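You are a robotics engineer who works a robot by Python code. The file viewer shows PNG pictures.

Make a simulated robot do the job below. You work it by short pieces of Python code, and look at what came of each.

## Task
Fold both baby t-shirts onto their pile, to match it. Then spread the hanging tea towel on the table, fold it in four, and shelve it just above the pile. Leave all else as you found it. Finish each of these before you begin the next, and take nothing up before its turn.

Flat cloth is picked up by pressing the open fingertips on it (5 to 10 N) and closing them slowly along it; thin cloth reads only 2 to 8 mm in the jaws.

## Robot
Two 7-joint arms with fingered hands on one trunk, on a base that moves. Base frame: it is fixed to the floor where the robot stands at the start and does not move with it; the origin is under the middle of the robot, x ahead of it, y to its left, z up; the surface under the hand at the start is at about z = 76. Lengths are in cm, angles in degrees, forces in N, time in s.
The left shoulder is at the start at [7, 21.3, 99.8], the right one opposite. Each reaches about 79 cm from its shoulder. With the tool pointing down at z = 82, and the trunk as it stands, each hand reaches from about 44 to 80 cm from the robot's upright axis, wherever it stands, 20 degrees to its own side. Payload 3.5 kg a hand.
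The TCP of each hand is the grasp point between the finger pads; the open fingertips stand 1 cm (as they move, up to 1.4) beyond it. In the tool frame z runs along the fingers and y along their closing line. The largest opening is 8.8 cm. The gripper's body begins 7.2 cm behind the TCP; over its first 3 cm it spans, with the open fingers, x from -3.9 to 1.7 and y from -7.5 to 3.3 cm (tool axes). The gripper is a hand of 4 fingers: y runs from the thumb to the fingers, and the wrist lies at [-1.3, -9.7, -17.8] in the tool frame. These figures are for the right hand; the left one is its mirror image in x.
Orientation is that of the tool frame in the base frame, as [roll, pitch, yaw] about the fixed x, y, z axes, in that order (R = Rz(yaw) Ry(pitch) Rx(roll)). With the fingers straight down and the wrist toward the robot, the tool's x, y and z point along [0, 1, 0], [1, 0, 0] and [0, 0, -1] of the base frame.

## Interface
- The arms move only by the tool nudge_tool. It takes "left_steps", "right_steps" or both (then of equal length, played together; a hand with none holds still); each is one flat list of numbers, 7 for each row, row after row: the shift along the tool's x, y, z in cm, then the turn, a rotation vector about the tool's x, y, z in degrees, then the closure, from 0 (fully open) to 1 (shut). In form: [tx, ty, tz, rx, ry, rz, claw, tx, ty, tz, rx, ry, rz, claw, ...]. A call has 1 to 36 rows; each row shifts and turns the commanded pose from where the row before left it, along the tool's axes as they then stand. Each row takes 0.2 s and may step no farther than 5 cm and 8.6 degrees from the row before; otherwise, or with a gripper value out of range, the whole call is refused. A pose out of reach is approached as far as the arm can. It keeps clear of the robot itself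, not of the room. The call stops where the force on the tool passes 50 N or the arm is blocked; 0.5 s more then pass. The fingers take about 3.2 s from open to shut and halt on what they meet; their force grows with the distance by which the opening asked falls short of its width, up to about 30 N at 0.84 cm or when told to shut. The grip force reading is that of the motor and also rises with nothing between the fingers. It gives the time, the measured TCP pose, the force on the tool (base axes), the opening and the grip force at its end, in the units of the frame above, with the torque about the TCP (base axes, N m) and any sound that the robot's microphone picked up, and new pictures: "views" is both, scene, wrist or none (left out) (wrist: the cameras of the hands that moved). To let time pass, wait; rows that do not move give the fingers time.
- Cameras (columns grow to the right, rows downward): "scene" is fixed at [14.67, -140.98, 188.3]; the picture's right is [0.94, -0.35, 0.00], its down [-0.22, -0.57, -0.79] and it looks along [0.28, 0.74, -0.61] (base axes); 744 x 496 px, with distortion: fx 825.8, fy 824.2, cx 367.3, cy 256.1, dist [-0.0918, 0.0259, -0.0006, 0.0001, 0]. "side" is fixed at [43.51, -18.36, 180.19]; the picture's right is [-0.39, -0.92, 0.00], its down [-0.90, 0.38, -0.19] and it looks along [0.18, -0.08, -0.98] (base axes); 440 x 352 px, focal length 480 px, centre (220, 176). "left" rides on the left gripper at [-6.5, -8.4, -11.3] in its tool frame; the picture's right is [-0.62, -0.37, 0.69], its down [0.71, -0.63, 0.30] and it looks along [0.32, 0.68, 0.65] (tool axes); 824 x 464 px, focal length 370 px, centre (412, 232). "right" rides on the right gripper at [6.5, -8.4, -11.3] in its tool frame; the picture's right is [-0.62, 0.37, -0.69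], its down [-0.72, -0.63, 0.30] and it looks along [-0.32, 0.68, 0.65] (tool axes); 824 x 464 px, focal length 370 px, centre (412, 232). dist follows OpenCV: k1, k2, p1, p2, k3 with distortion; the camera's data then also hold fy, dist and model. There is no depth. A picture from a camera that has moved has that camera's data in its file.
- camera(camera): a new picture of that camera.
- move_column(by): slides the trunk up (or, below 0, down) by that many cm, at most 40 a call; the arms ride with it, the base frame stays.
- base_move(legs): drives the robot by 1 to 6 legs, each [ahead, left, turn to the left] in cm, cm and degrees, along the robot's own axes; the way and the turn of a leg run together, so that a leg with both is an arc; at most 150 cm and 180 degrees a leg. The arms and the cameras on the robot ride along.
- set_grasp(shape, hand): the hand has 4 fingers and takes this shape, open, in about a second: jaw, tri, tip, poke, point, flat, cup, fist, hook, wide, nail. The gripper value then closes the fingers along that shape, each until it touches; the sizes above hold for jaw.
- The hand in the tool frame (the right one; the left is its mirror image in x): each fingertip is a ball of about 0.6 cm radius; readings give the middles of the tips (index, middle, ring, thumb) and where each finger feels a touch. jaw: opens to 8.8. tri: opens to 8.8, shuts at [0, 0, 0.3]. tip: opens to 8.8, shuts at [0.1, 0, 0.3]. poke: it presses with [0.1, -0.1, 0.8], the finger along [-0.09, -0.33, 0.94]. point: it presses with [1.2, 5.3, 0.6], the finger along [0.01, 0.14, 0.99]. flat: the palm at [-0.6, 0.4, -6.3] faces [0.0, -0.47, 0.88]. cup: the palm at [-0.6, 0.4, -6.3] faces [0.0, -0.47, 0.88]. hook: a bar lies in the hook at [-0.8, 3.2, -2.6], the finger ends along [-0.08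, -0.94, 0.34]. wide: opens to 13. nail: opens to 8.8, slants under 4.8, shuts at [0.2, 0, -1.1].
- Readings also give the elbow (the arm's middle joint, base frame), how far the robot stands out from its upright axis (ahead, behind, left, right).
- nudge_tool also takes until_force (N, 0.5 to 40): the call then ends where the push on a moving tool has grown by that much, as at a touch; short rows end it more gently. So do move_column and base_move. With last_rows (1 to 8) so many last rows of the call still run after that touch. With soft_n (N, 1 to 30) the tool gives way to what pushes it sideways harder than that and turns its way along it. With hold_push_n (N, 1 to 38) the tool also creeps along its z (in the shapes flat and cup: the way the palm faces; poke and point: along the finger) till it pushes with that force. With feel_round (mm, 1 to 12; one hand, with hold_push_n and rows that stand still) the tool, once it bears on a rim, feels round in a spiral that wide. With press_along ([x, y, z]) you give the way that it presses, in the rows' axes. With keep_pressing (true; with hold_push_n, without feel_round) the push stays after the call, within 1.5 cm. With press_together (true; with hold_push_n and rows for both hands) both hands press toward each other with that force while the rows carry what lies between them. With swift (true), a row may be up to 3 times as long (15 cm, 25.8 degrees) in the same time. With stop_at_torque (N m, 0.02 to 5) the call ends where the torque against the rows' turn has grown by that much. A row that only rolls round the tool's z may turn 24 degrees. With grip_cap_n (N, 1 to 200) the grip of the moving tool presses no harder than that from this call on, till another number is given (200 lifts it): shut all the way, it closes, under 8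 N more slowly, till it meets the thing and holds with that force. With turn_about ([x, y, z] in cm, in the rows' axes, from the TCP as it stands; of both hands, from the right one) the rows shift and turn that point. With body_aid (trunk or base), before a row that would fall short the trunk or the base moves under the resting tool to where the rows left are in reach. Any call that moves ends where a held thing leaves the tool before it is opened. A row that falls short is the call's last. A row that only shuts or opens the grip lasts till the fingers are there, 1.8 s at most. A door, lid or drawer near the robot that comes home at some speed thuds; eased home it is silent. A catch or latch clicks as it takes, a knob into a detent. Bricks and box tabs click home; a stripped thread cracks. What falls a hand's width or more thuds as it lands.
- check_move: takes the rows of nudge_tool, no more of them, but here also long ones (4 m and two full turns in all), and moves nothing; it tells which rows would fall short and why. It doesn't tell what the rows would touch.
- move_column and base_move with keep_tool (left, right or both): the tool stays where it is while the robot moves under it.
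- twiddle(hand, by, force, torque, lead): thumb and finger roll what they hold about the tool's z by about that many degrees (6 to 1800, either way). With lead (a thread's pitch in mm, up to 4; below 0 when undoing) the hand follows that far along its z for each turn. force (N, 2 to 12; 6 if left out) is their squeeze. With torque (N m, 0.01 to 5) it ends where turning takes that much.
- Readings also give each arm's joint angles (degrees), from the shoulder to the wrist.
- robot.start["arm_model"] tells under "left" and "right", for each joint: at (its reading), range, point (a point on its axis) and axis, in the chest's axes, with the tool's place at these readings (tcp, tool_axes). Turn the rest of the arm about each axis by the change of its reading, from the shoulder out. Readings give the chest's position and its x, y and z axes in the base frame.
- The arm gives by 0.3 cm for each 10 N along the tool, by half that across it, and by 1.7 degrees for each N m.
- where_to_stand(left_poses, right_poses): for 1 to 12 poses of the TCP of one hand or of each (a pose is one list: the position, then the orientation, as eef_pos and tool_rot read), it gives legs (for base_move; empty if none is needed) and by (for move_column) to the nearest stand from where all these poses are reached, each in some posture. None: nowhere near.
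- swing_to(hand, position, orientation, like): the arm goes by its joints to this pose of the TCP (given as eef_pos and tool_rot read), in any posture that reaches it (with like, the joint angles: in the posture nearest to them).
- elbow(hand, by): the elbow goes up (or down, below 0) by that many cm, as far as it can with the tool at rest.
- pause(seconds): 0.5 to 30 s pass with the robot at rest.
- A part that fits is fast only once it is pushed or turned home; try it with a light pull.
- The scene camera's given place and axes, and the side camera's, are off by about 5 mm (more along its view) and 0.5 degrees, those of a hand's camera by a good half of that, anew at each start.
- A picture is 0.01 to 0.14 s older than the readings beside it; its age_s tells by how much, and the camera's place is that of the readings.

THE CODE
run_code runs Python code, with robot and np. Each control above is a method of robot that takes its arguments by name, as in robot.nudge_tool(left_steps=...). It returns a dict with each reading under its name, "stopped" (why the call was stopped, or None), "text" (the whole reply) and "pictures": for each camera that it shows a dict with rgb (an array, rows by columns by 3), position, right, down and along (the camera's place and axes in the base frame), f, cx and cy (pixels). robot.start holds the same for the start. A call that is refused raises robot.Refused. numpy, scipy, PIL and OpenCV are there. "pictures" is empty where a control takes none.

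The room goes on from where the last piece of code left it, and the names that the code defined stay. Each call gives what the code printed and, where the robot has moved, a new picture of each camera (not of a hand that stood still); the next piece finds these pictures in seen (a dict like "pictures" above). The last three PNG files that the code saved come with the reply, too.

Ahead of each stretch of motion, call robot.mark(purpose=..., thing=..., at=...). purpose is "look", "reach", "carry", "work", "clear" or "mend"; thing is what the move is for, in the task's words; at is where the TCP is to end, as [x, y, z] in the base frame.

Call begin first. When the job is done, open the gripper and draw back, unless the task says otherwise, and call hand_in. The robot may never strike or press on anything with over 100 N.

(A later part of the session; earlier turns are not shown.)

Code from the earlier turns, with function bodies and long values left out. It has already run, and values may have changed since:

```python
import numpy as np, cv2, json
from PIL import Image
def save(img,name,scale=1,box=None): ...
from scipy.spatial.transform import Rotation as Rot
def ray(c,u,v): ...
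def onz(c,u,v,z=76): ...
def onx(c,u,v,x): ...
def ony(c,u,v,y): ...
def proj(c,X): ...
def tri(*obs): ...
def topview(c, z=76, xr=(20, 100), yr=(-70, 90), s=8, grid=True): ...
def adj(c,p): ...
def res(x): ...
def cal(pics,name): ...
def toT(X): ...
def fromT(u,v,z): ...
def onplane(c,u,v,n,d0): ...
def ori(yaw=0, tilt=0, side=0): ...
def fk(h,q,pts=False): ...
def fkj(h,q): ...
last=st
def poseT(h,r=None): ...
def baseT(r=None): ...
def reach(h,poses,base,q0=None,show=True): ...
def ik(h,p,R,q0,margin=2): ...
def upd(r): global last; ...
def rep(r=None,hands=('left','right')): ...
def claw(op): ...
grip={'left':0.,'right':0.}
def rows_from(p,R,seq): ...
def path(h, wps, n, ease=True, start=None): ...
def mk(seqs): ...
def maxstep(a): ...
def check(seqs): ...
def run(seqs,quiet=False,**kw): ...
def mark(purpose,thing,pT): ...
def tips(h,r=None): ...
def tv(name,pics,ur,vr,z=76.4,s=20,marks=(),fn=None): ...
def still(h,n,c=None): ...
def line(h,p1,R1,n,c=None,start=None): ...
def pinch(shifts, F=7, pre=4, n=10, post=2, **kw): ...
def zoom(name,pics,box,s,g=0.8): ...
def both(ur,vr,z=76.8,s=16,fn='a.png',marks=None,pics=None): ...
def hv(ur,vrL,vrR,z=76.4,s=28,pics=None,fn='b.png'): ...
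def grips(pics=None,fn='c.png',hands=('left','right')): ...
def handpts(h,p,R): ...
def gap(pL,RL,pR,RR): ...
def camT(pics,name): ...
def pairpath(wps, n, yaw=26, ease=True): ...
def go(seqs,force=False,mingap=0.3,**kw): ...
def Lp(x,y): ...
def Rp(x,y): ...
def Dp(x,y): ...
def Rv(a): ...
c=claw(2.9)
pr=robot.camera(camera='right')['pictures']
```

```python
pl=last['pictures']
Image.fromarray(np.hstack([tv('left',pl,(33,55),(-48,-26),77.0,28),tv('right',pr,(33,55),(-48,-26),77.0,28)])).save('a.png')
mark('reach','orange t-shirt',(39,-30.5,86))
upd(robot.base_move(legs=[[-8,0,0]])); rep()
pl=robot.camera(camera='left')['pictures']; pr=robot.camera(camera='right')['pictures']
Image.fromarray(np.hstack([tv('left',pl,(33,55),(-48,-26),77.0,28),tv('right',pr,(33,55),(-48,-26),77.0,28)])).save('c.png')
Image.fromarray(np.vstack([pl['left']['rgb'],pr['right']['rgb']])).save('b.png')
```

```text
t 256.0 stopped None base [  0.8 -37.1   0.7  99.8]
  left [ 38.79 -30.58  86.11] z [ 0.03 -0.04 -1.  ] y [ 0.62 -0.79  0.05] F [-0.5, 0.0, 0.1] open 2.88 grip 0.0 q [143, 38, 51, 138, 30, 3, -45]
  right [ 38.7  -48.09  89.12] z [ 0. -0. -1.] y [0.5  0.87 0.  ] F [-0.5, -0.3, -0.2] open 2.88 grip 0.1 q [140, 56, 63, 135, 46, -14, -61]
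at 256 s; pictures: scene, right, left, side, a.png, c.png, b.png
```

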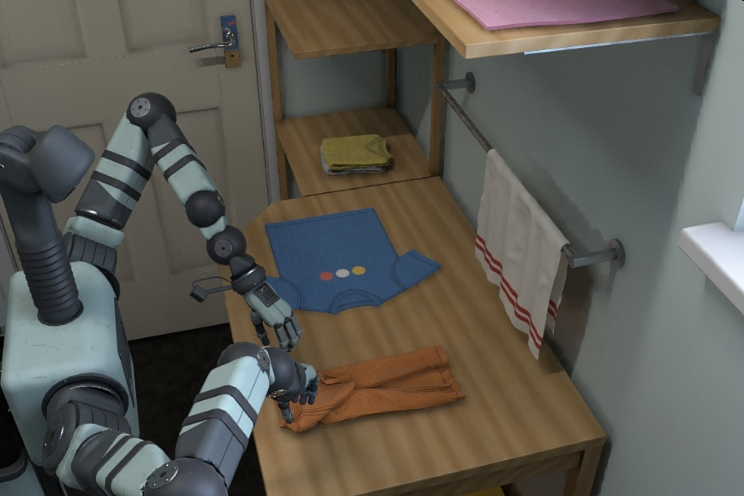

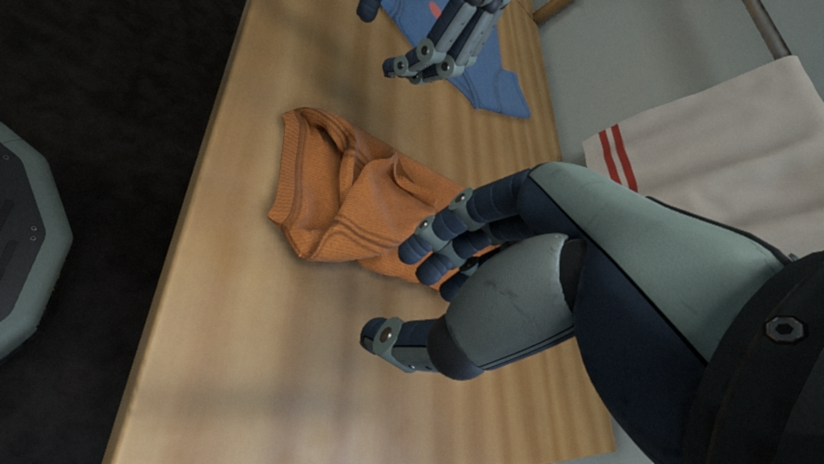

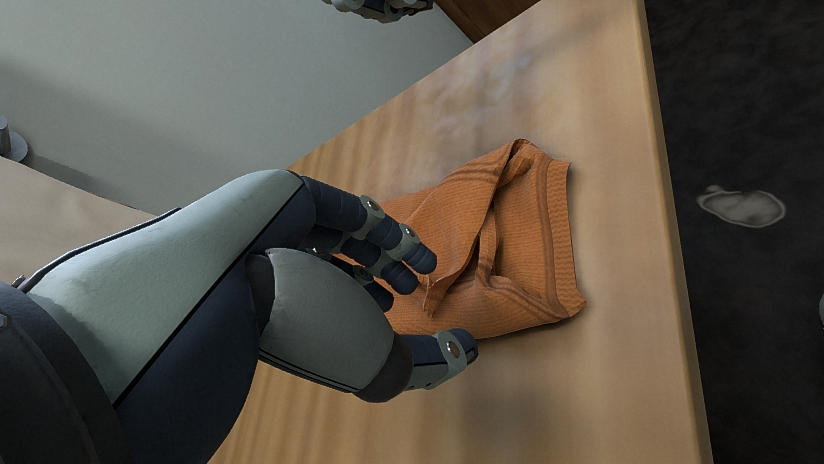

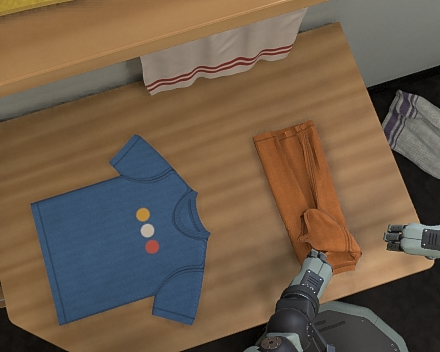

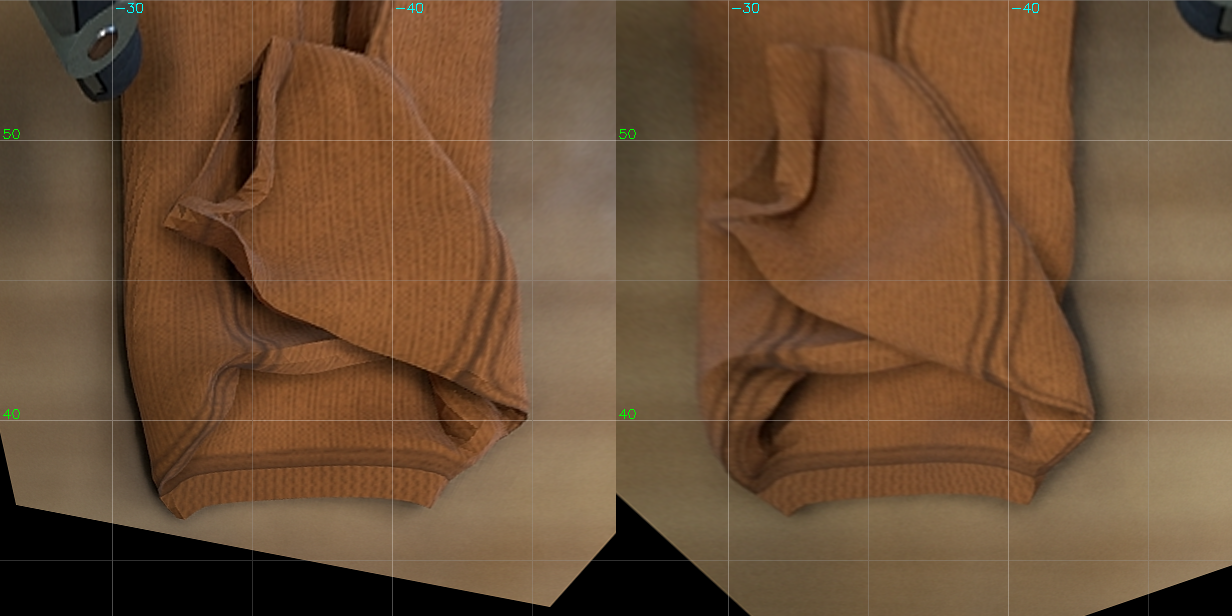

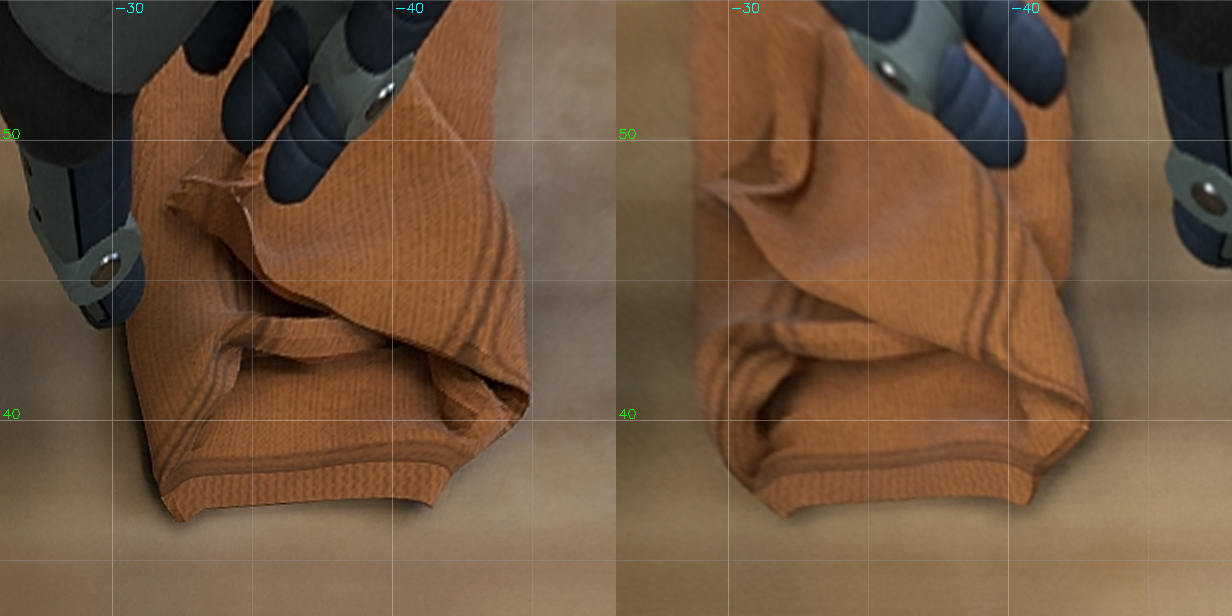

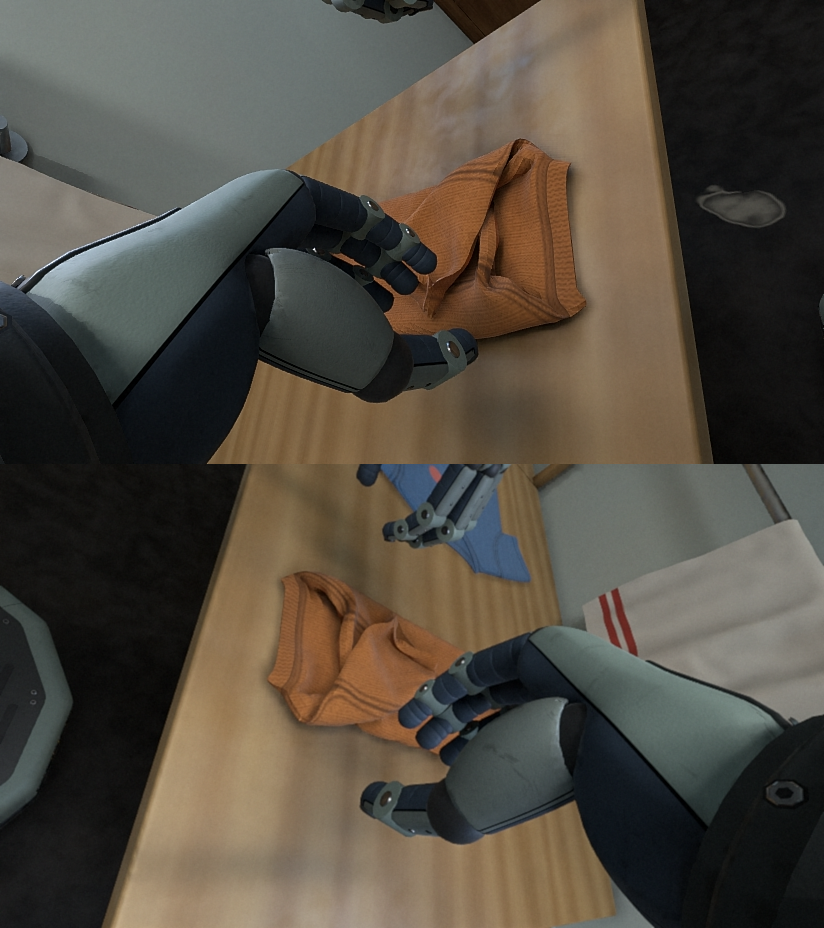

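```python
c=claw(3.0)
mark('reach','orange t-shirt',(39.4,-32.0,77.6))
go(dict(left=path('left',[((39.3,-31.8,80.8),ori(-42,6),c)],8),right=path('right',[((39.7,-43.0,84),ori(42,4),c),((39.9,-41.7,80.8),ori(36,5),c)],8)),views='wrist')
hv((33,50),(-41,-25),(-49,-33),z=77.0,s=36)
Image.fromarray(np.vstack([last['pictures']['left']['rgb'],last['pictures']['right']['rgb']])).save('c.png')
print(tips('left').round(1),tips('right').round(1))
```

```text
gap (np.float64(3.2), 6, 6)
t 258.8 stopped None base [  0.8 -37.1   0.7  99.8]
  left [ 39.42 -31.76  80.68] z [ 0.08 -0.07 -0.99] y [ 0.74 -0.66  0.1 ] F [-0.3, -0.1, -0.1] open 2.99 grip 0.0 q [134, 31, 48, 141, 29, 24, -35]
  right [ 40.07 -41.64  80.76] z [ 0.07  0.05 -1.  ] y [0.8  0.59 0.09] F [-0.5, -0.2, -0.2] open 2.88 grip 0.0 q [127, 33, 59, 141, 44, 26, -25]
[[ 40.7 -33.5  80.6]
 [ 41.5 -32.6  80.6]
 [ 42.5 -31.4  80.9]
 [ 37.8 -30.4  80.3]] [[ 41.6 -40.   80.6]
 [ 42.3 -41.1  80.6]
 [ 43.1 -42.3  80.9]
 [ 38.3 -42.9  80.2]]
at 259 s; pictures: scene, right, left, side, b.png, c.png
```

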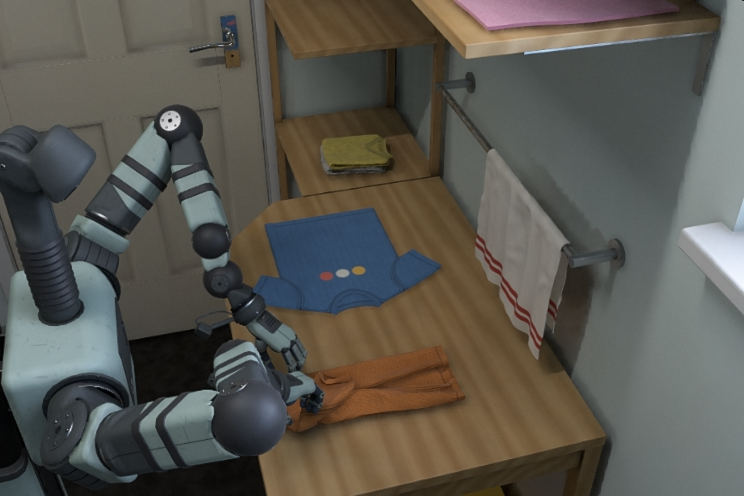

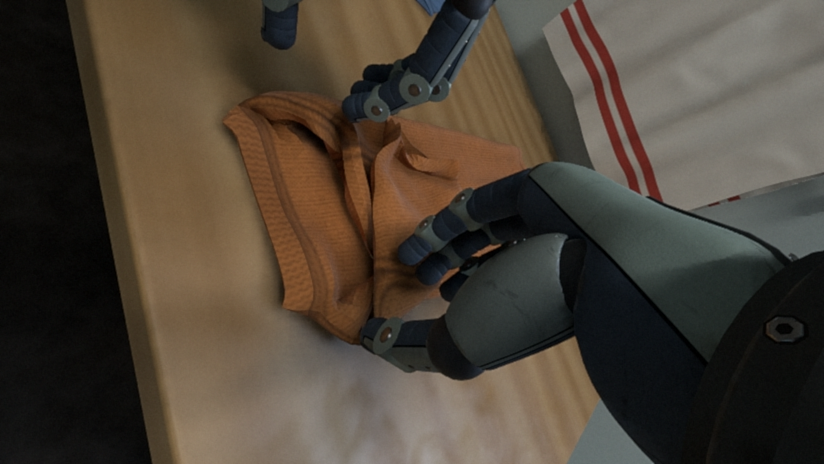

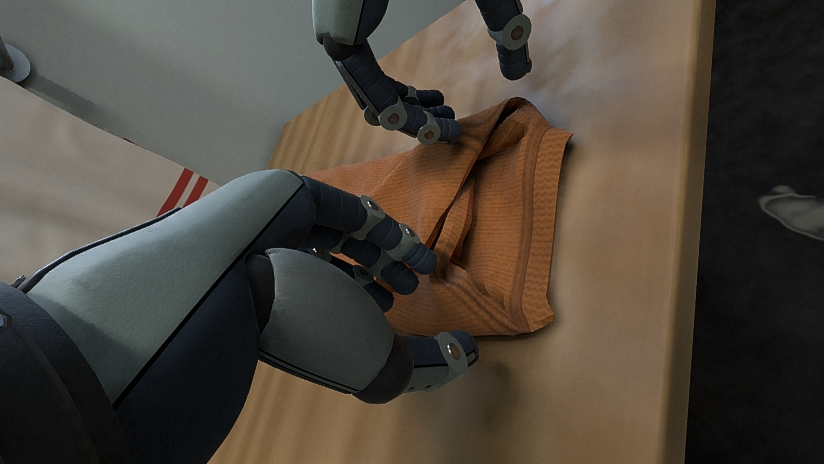

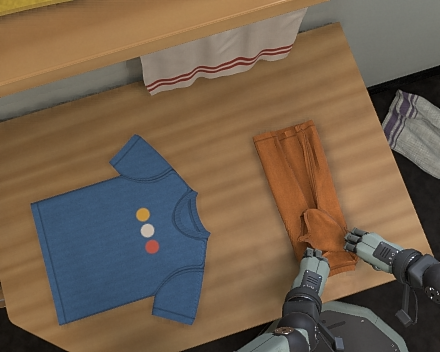

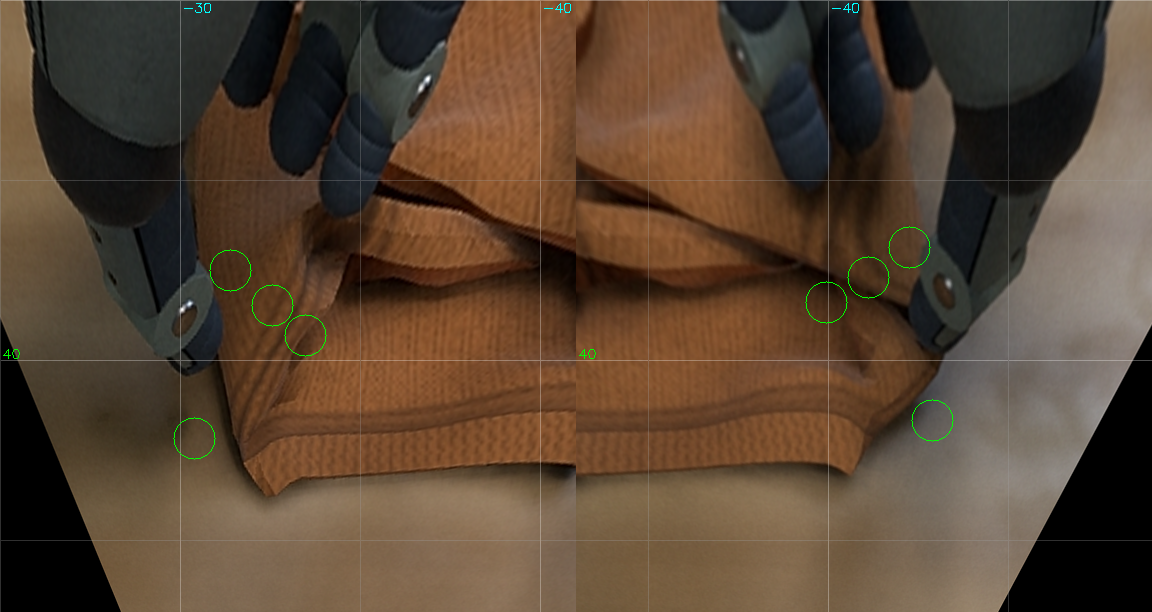

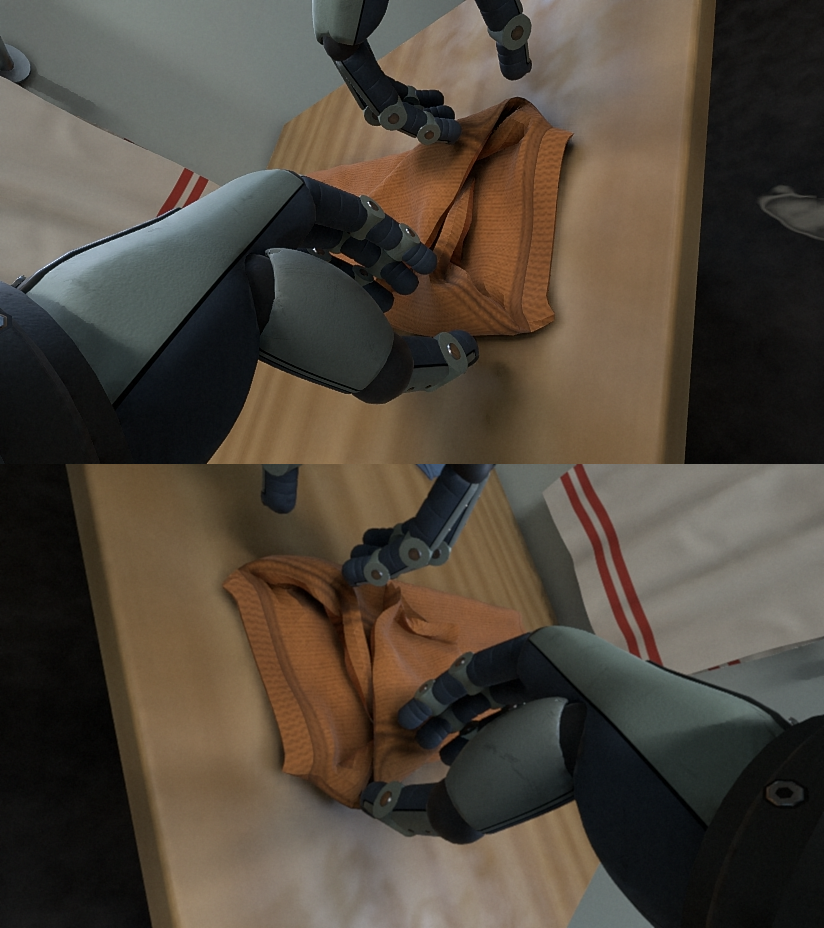

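```python
c=grip['left']
go(dict(left=line('left',(39.9,-31.8,76.9),ori(-42,6),4),right=line('right',(40.5,-41.6,76.9),ori(36,5),4)),until_force=3)
pinch({'left':0.8,'right':0.8},F=6,pre=4,n=8,post=2,grip_cap_n=16,views='wrist')
Image.fromarray(np.vstack([last['pictures']['left']['rgb'],last['pictures']['right']['rgb']])).save('c.png')
print(last['text'][:1500])
```

```text
gap (np.float64(3.1), 6, 6)
t 260.9 stopped stopped in row 4 (right hand): the force on the tool changed by as much as was asked; the commanded pose now lies on the row's line, as far along as the tool got base [  0.8 -37.1   0.7  99.8]
  left [ 39.81 -31.72  77.62] z [ 0.08 -0.07 -0.99] y [ 0.73 -0.67  0.11] F [-0.7, 0.3, 0.5] open 3.06 grip 0.0 q [127, 30, 46, 139, 25, 30, -42]
  right [ 40.48 -41.64  77.72] z [ 0.07  0.05 -1.  ] y [0.81 0.59 0.09] F [-0.3, -0.3, 1.3] open 3.02 grip 0.0 q [121, 33, 57, 139, 41, 32, -30]
t 264.2 stopped None base [  0.8 -37.1   0.7  99.8]
  left [ 40.47 -32.4   77.27] z [ 0.09 -0.07 -0.99] y [ 0.73 -0.67  0.11] F [-1.3, 0.4, 6.5] open 0.97 grip 16.3 q [126, 29, 46, 137, 24, 30, -42]
  right [ 41.09 -41.2   77.64] z [ 0.07  0.06 -1.  ] y [0.8  0.59 0.09] F [-1.2, -1.3, 7.1] open 0.94 grip 16.6 q [120, 32, 57, 138, 40, 32, -31]
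time_s: 264.2
left_eef_pos: [37.32, -35.98, 77.27]
left_tool_rot: [173.5, -0.2, 42.4]
left_ft_force: [-1.3, 0.4, 6.5]
left_mean force: [-1.22, 0.33, 6.16]
left_torque: [-0.01, -0.08, 0.04]
left_opening: 0.97
left_grasp_force: 16.3
left_shape: jaw
left_fingertips: [[-0.42, 0.82, 0.38], [0.85, 0.89, 0.28], [2.36, 0.7, 0.19], [-0.14, -0.42, -0.06]]
left_joint angles: [125.5, 28.9, 46.1, 136.9, 24.3, 30.0, -42.0]
left_elbow: [30.1, -5.4, 113.8]
right_eef_pos: [37.13, -44.8, 77.64]
right_tool_rot: [174.7, -0.1, 120.9]
right_ft_force: [-1.2, -1.3, 7.1]
right_mean force: [-1.2, -1.31, 6.94]
right_torque: [0.06, -0.05, 0.03]
right_opening: 0.94
right_grasp_force: 16.6
right_shape: jaw
right_fingertips: [[0.44, 0.89, 0.25], [-0.85, 0.95, 0.17], [-2.34, 0.51, -0.05], [0.17, -0.41, -0.02]]
right_joint angles: [120.2, 32.1, 56.7, 137.5, 40.5, 31.8, -30.8]
right_elbow: [25.19, -73.89, 111.71]
left joints allow a turn about the tool's z of: [150.0, -100.0]
right joints allow a turn about the tool's z of: [230.0, -160.0]
trunk travel left (down, up): [-56.1, 27.9]
robot x, y, heading: [-2.59, -37.03, -4.6]
stands out: [45.0, 26.0, 41.0, 42.0]
chest position: [-2.33, -36.64, 99.8]
chest axes: [[0.9969, -0.0789, -0.0013], [0.0789, 0.9969, 0.0001], [0.0013, -0.0002, 1.0]]
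at 264 s; pictures: scene, right, left, side, c.png
```

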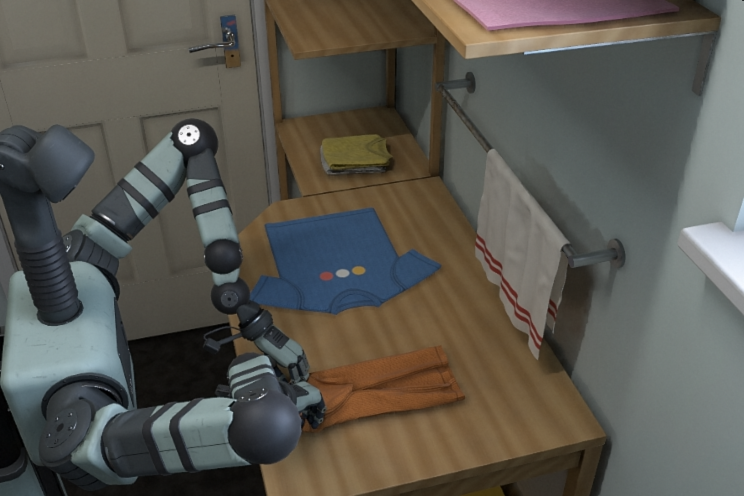

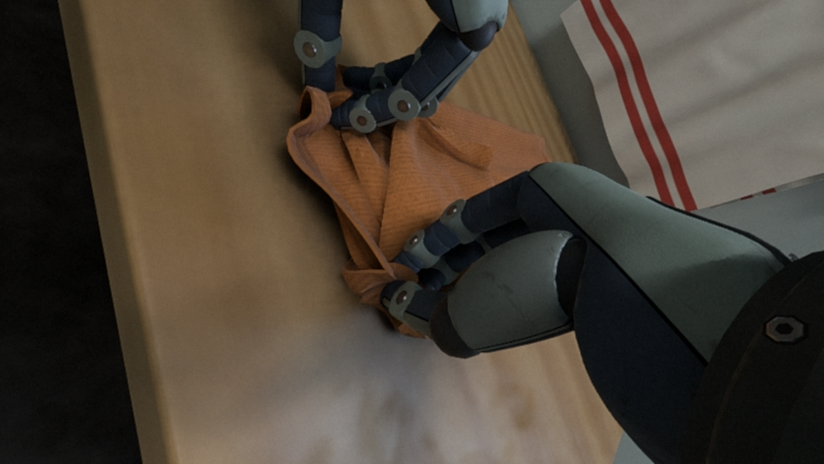

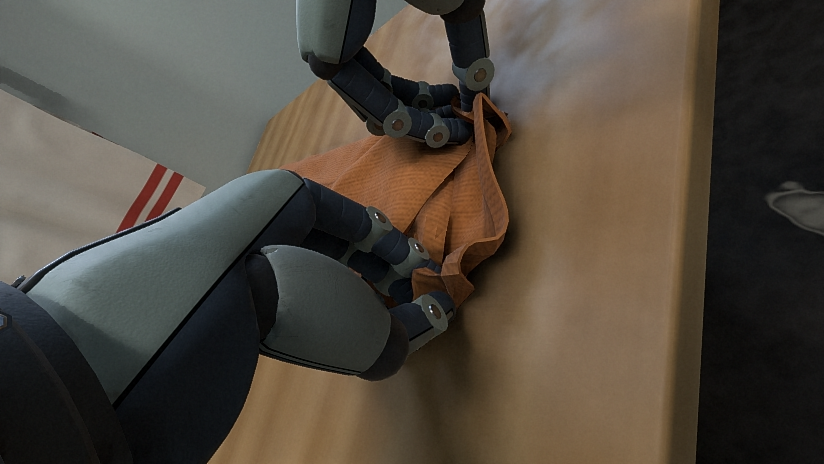

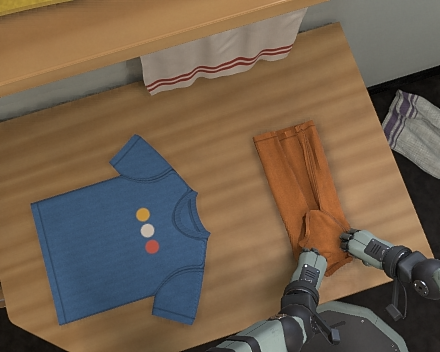

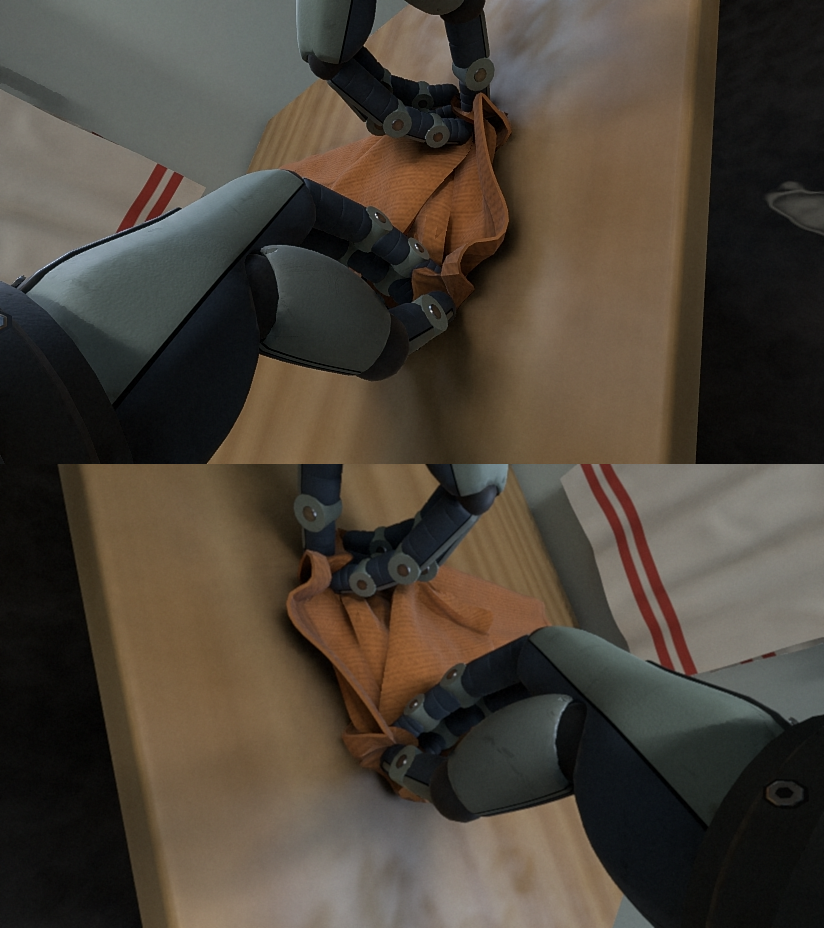

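```python
mark('work','orange t-shirt',(67.5,-32,81))
def pp(wps,n,ease=True,vc=-36.8):
    Ls=[((u-0.3,vc+hs,z),Rv(a)@ori(-yw,0),c,t) for u,z,hs,a,yw,c,t in wps]
    Rs=[((u+0.3,vc-hs,z),Rv(a)@ori(yw,0),c,t) for u,z,hs,a,yw,c,t in wps]
    return dict(left=path('left',Ls,n,ease),right=path('right',Rs,n,ease))
go(pp([(41.3,80.5,4.6,2,38,1,3),(44,85.3,4.9,-3,35,1,8),(48.7,88.6,4.9,-10,33,1,14)],10),views='wrist')
Image.fromarray(np.vstack([last['pictures']['left']['rgb'],last['pictures']['right']['rgb']])).save('c.png')
P=both((30,78),(-55,-20),z=77.2,s=18)
```

```text
gap (np.float64(2.1), 6, 6)
t 266.7 stopped None base [  0.8 -37.1   0.7  99.8]
  left [ 48.45 -31.86  88.34] z [-0.18  0.01 -0.98] y [ 0.83 -0.54 -0.15] F [-0.4, -0.1, -0.4] open 0.42 grip 16.4 q [139, 22, 51, 109, 36, -17, -30]
  right [ 49.12 -41.62  88.38] z [-0.17 -0.01 -0.98] y [ 0.83  0.54 -0.15] F [-0.5, 0.0, -0.4] open 0.46 grip 16.2 q [132, 28, 62, 108, 49, -14, -34]
at 267 s; pictures: scene, right, left, side, c.png, a.png
```

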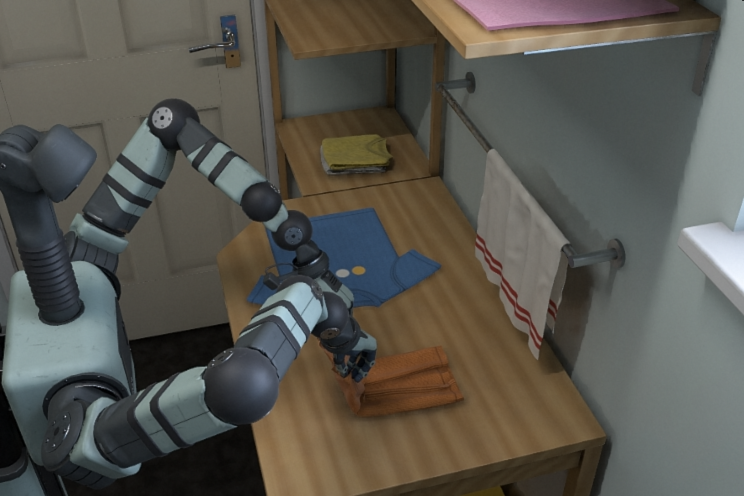

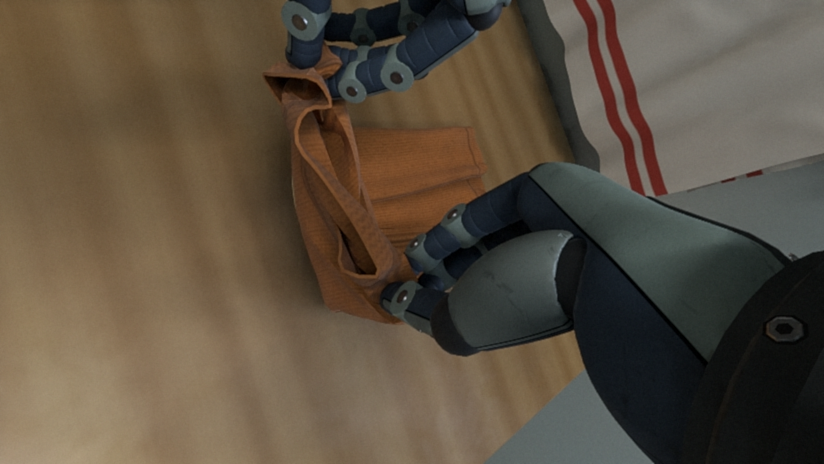

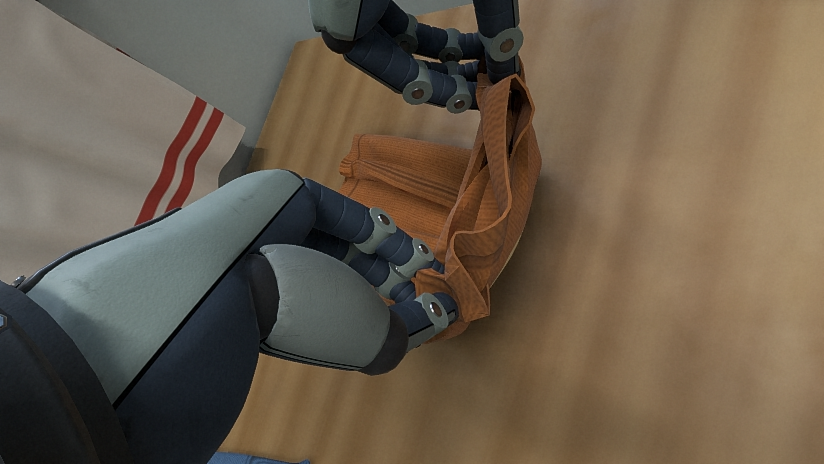

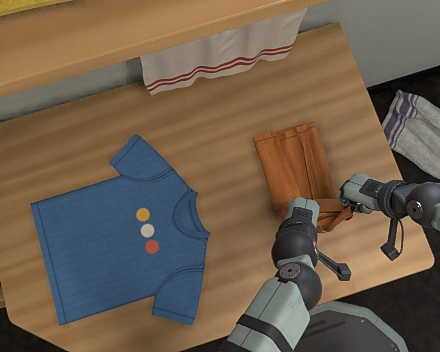

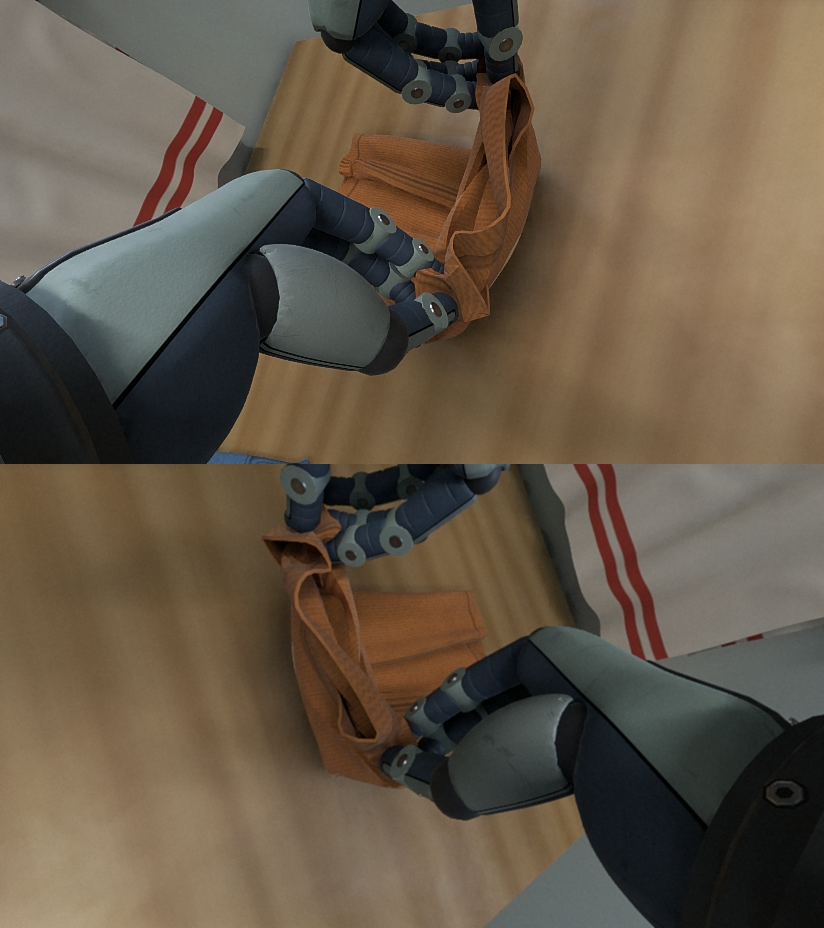

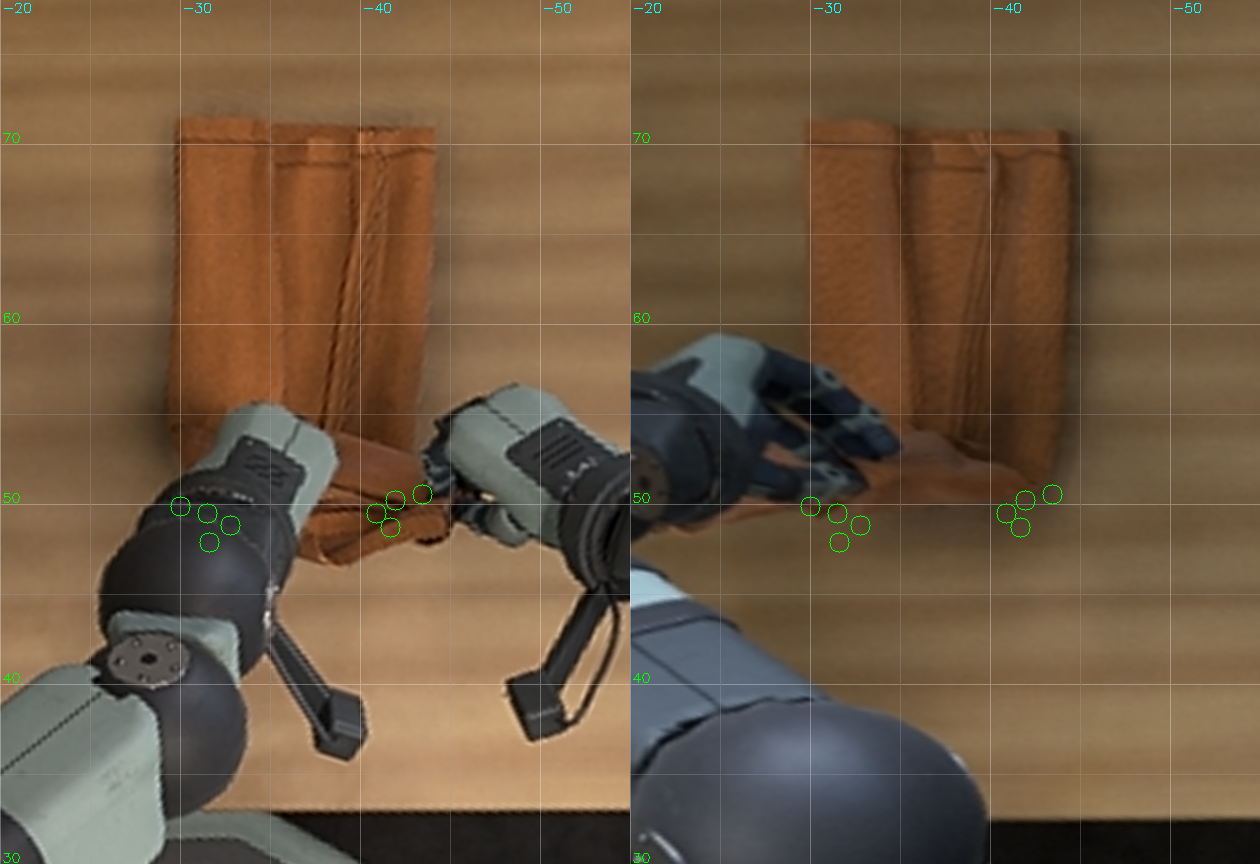

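```python
upd(robot.base_move(legs=[[11,0,0]])); rep()
go(pp([(63.8,85.3,4.9,-22,33,1,5),(66.3,82.6,4.9,-30,33,1,9)],8),views='wrist')
Image.fromarray(np.vstack([last['pictures']['left']['rgb'],last['pictures']['right']['rgb']])).save('c.png')
P=both((45,85),(-55,-20),z=77.2,s=18)
Image.fromarray(P['scene']['rgb']).crop((330,260,530,460)).resize((900,900),Image.LANCZOS).save('b.png')
```

```text
t 268.5 stopped None base [ 12.1 -36.3   0.8  99.8]
  left [ 59.7  -31.75  88.25] z [-0.18  0.   -0.98] y [ 0.83 -0.54 -0.16] F [0.0, -0.3, -0.4] open 0.38 grip 15.9 q [139, 22, 50, 108, 36, -17, -30]
  right [ 60.33 -41.5   88.27] z [-0.18 -0.   -0.98] y [ 0.83  0.54 -0.15] F [-0.3, 0.2, -0.5] open 0.46 grip 16.3 q [132, 28, 62, 108, 48, -14, -35]
gap (np.float64(3.2), 6, 6)
t 270.7 stopped None base [ 12.1 -36.3   0.8  99.8]
  left [ 65.92 -31.86  82.73] z [-0.49  0.   -0.87] y [ 0.73 -0.55 -0.41] F [-0.3, -0.1, 0.0] open 0.38 grip 16.3 q [121, 8, 44, 72, 33, -45, -38]
  right [ 66.45 -41.63  82.68] z [-0.5  -0.   -0.87] y [ 0.73  0.55 -0.42] F [-0.4, -0.4, 0.1] open 0.44 grip 16.3 q [117, 12, 53, 69, 47, -42, -48]
at 271 s; pictures: scene, right, left, side, c.png, a.png, b.png
```

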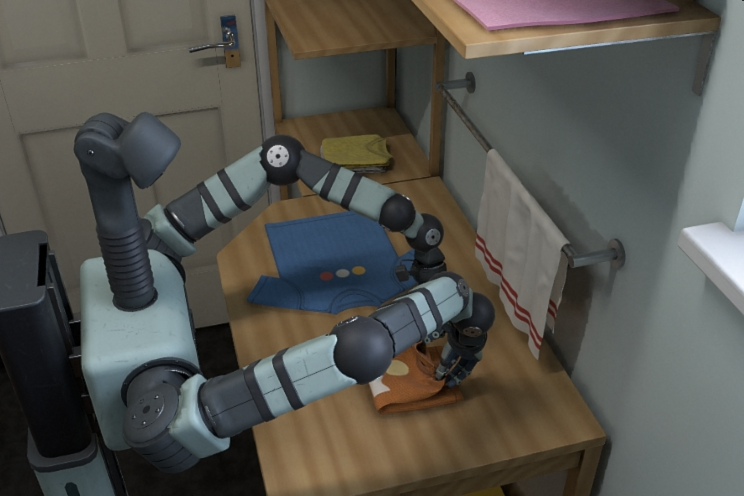

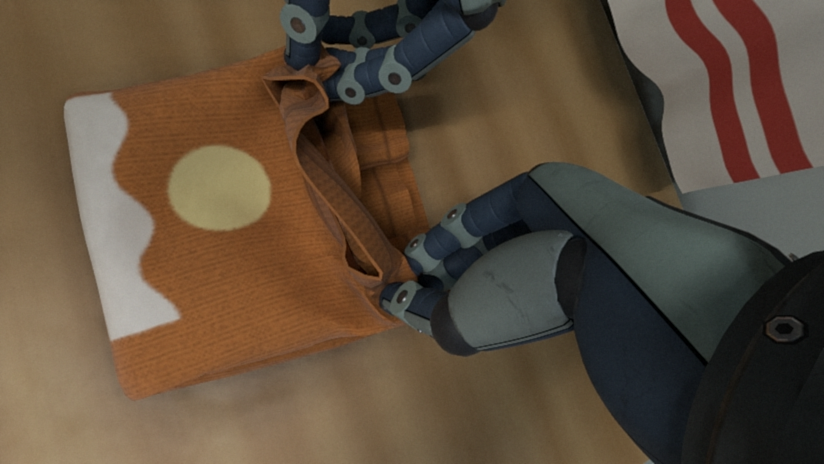

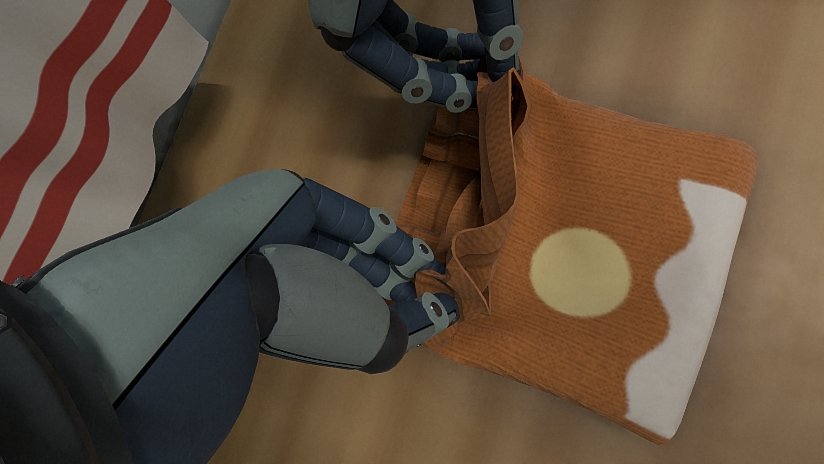

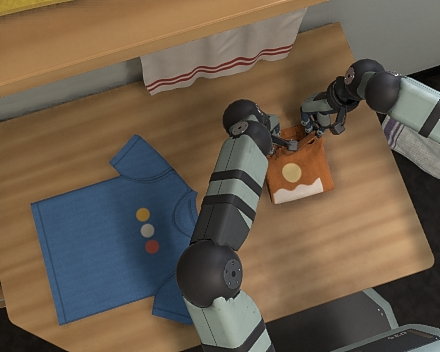

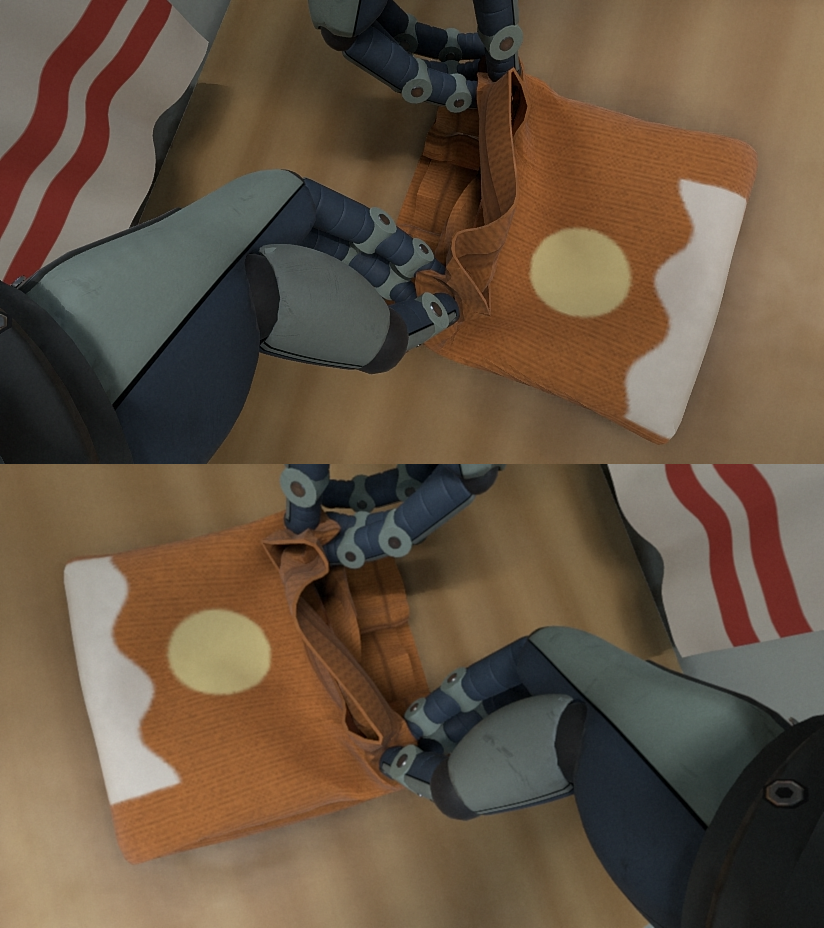

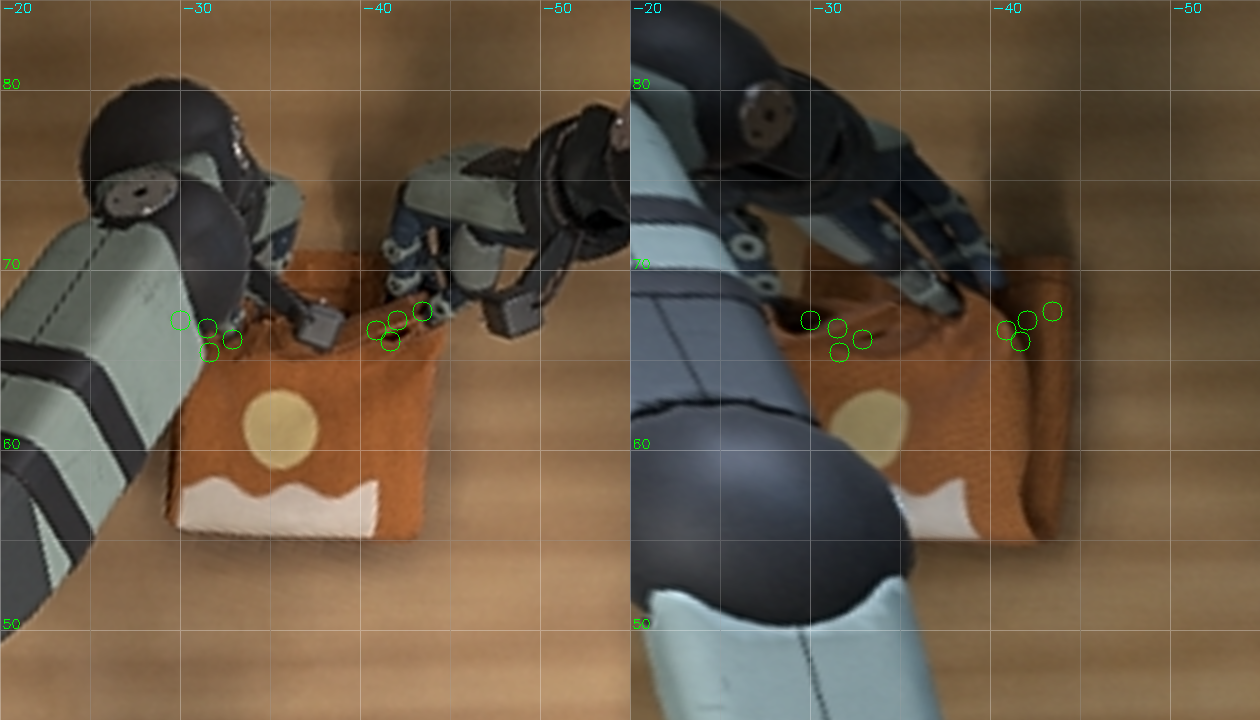

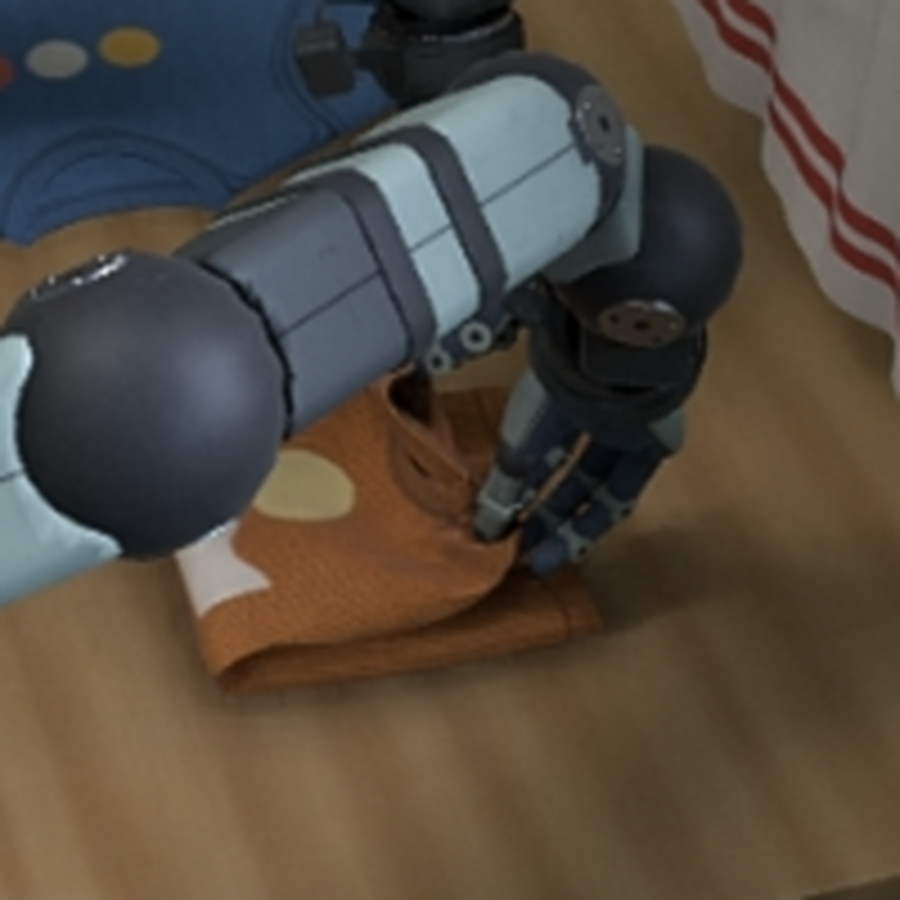

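```python
c=claw(2.6)
go(pp([(67.4,80.4,4.95,-37,33,1,4),(67.6,80.3,4.95,-37,33,claw(1.4),6),(68.6,80.5,5.0,-35,33,c,9),(71.8,81.0,5.2,-24,33,c,13),(73.0,84.5,6.0,-12,38,c,16),(71.0,88,8.0,0,50,c,19)],19,ease=False,vc=-36.9),views='wrist')
Image.fromarray(np.vstack([last['pictures']['left']['rgb'],last['pictures']['right']['rgb']])).save('c.png')
P=both((45,85),(-55,-20),z=78,s=18)
Image.fromarray(P['scene']['rgb']).crop((330,260,530,460)).resize((900,900),Image.LANCZOS).save('b.png')
```

```text
gap (np.float64(3.2), 6, 6)
t 275.6 stopped None base [ 12.1 -36.3   0.8  99.8]
  left [ 70.66 -28.96  87.92] z [-0.01  0.   -1.  ] y [ 0.65 -0.76 -0.01] F [-0.4, 0.2, -0.2] open 2.5 grip 0.1 q [130, 20, 42, 85, 20, -26, -58]
  right [ 71.32 -44.94  87.92] z [-0.  0. -1.] y [ 0.64  0.77 -0.  ] F [-0.2, -0.4, -0.2] open 2.46 grip 0.0 q [125, 26, 52, 84, 32, -24, -67]
at 276 s; pictures: scene, right, left, side, c.png, a.png, b.png
```

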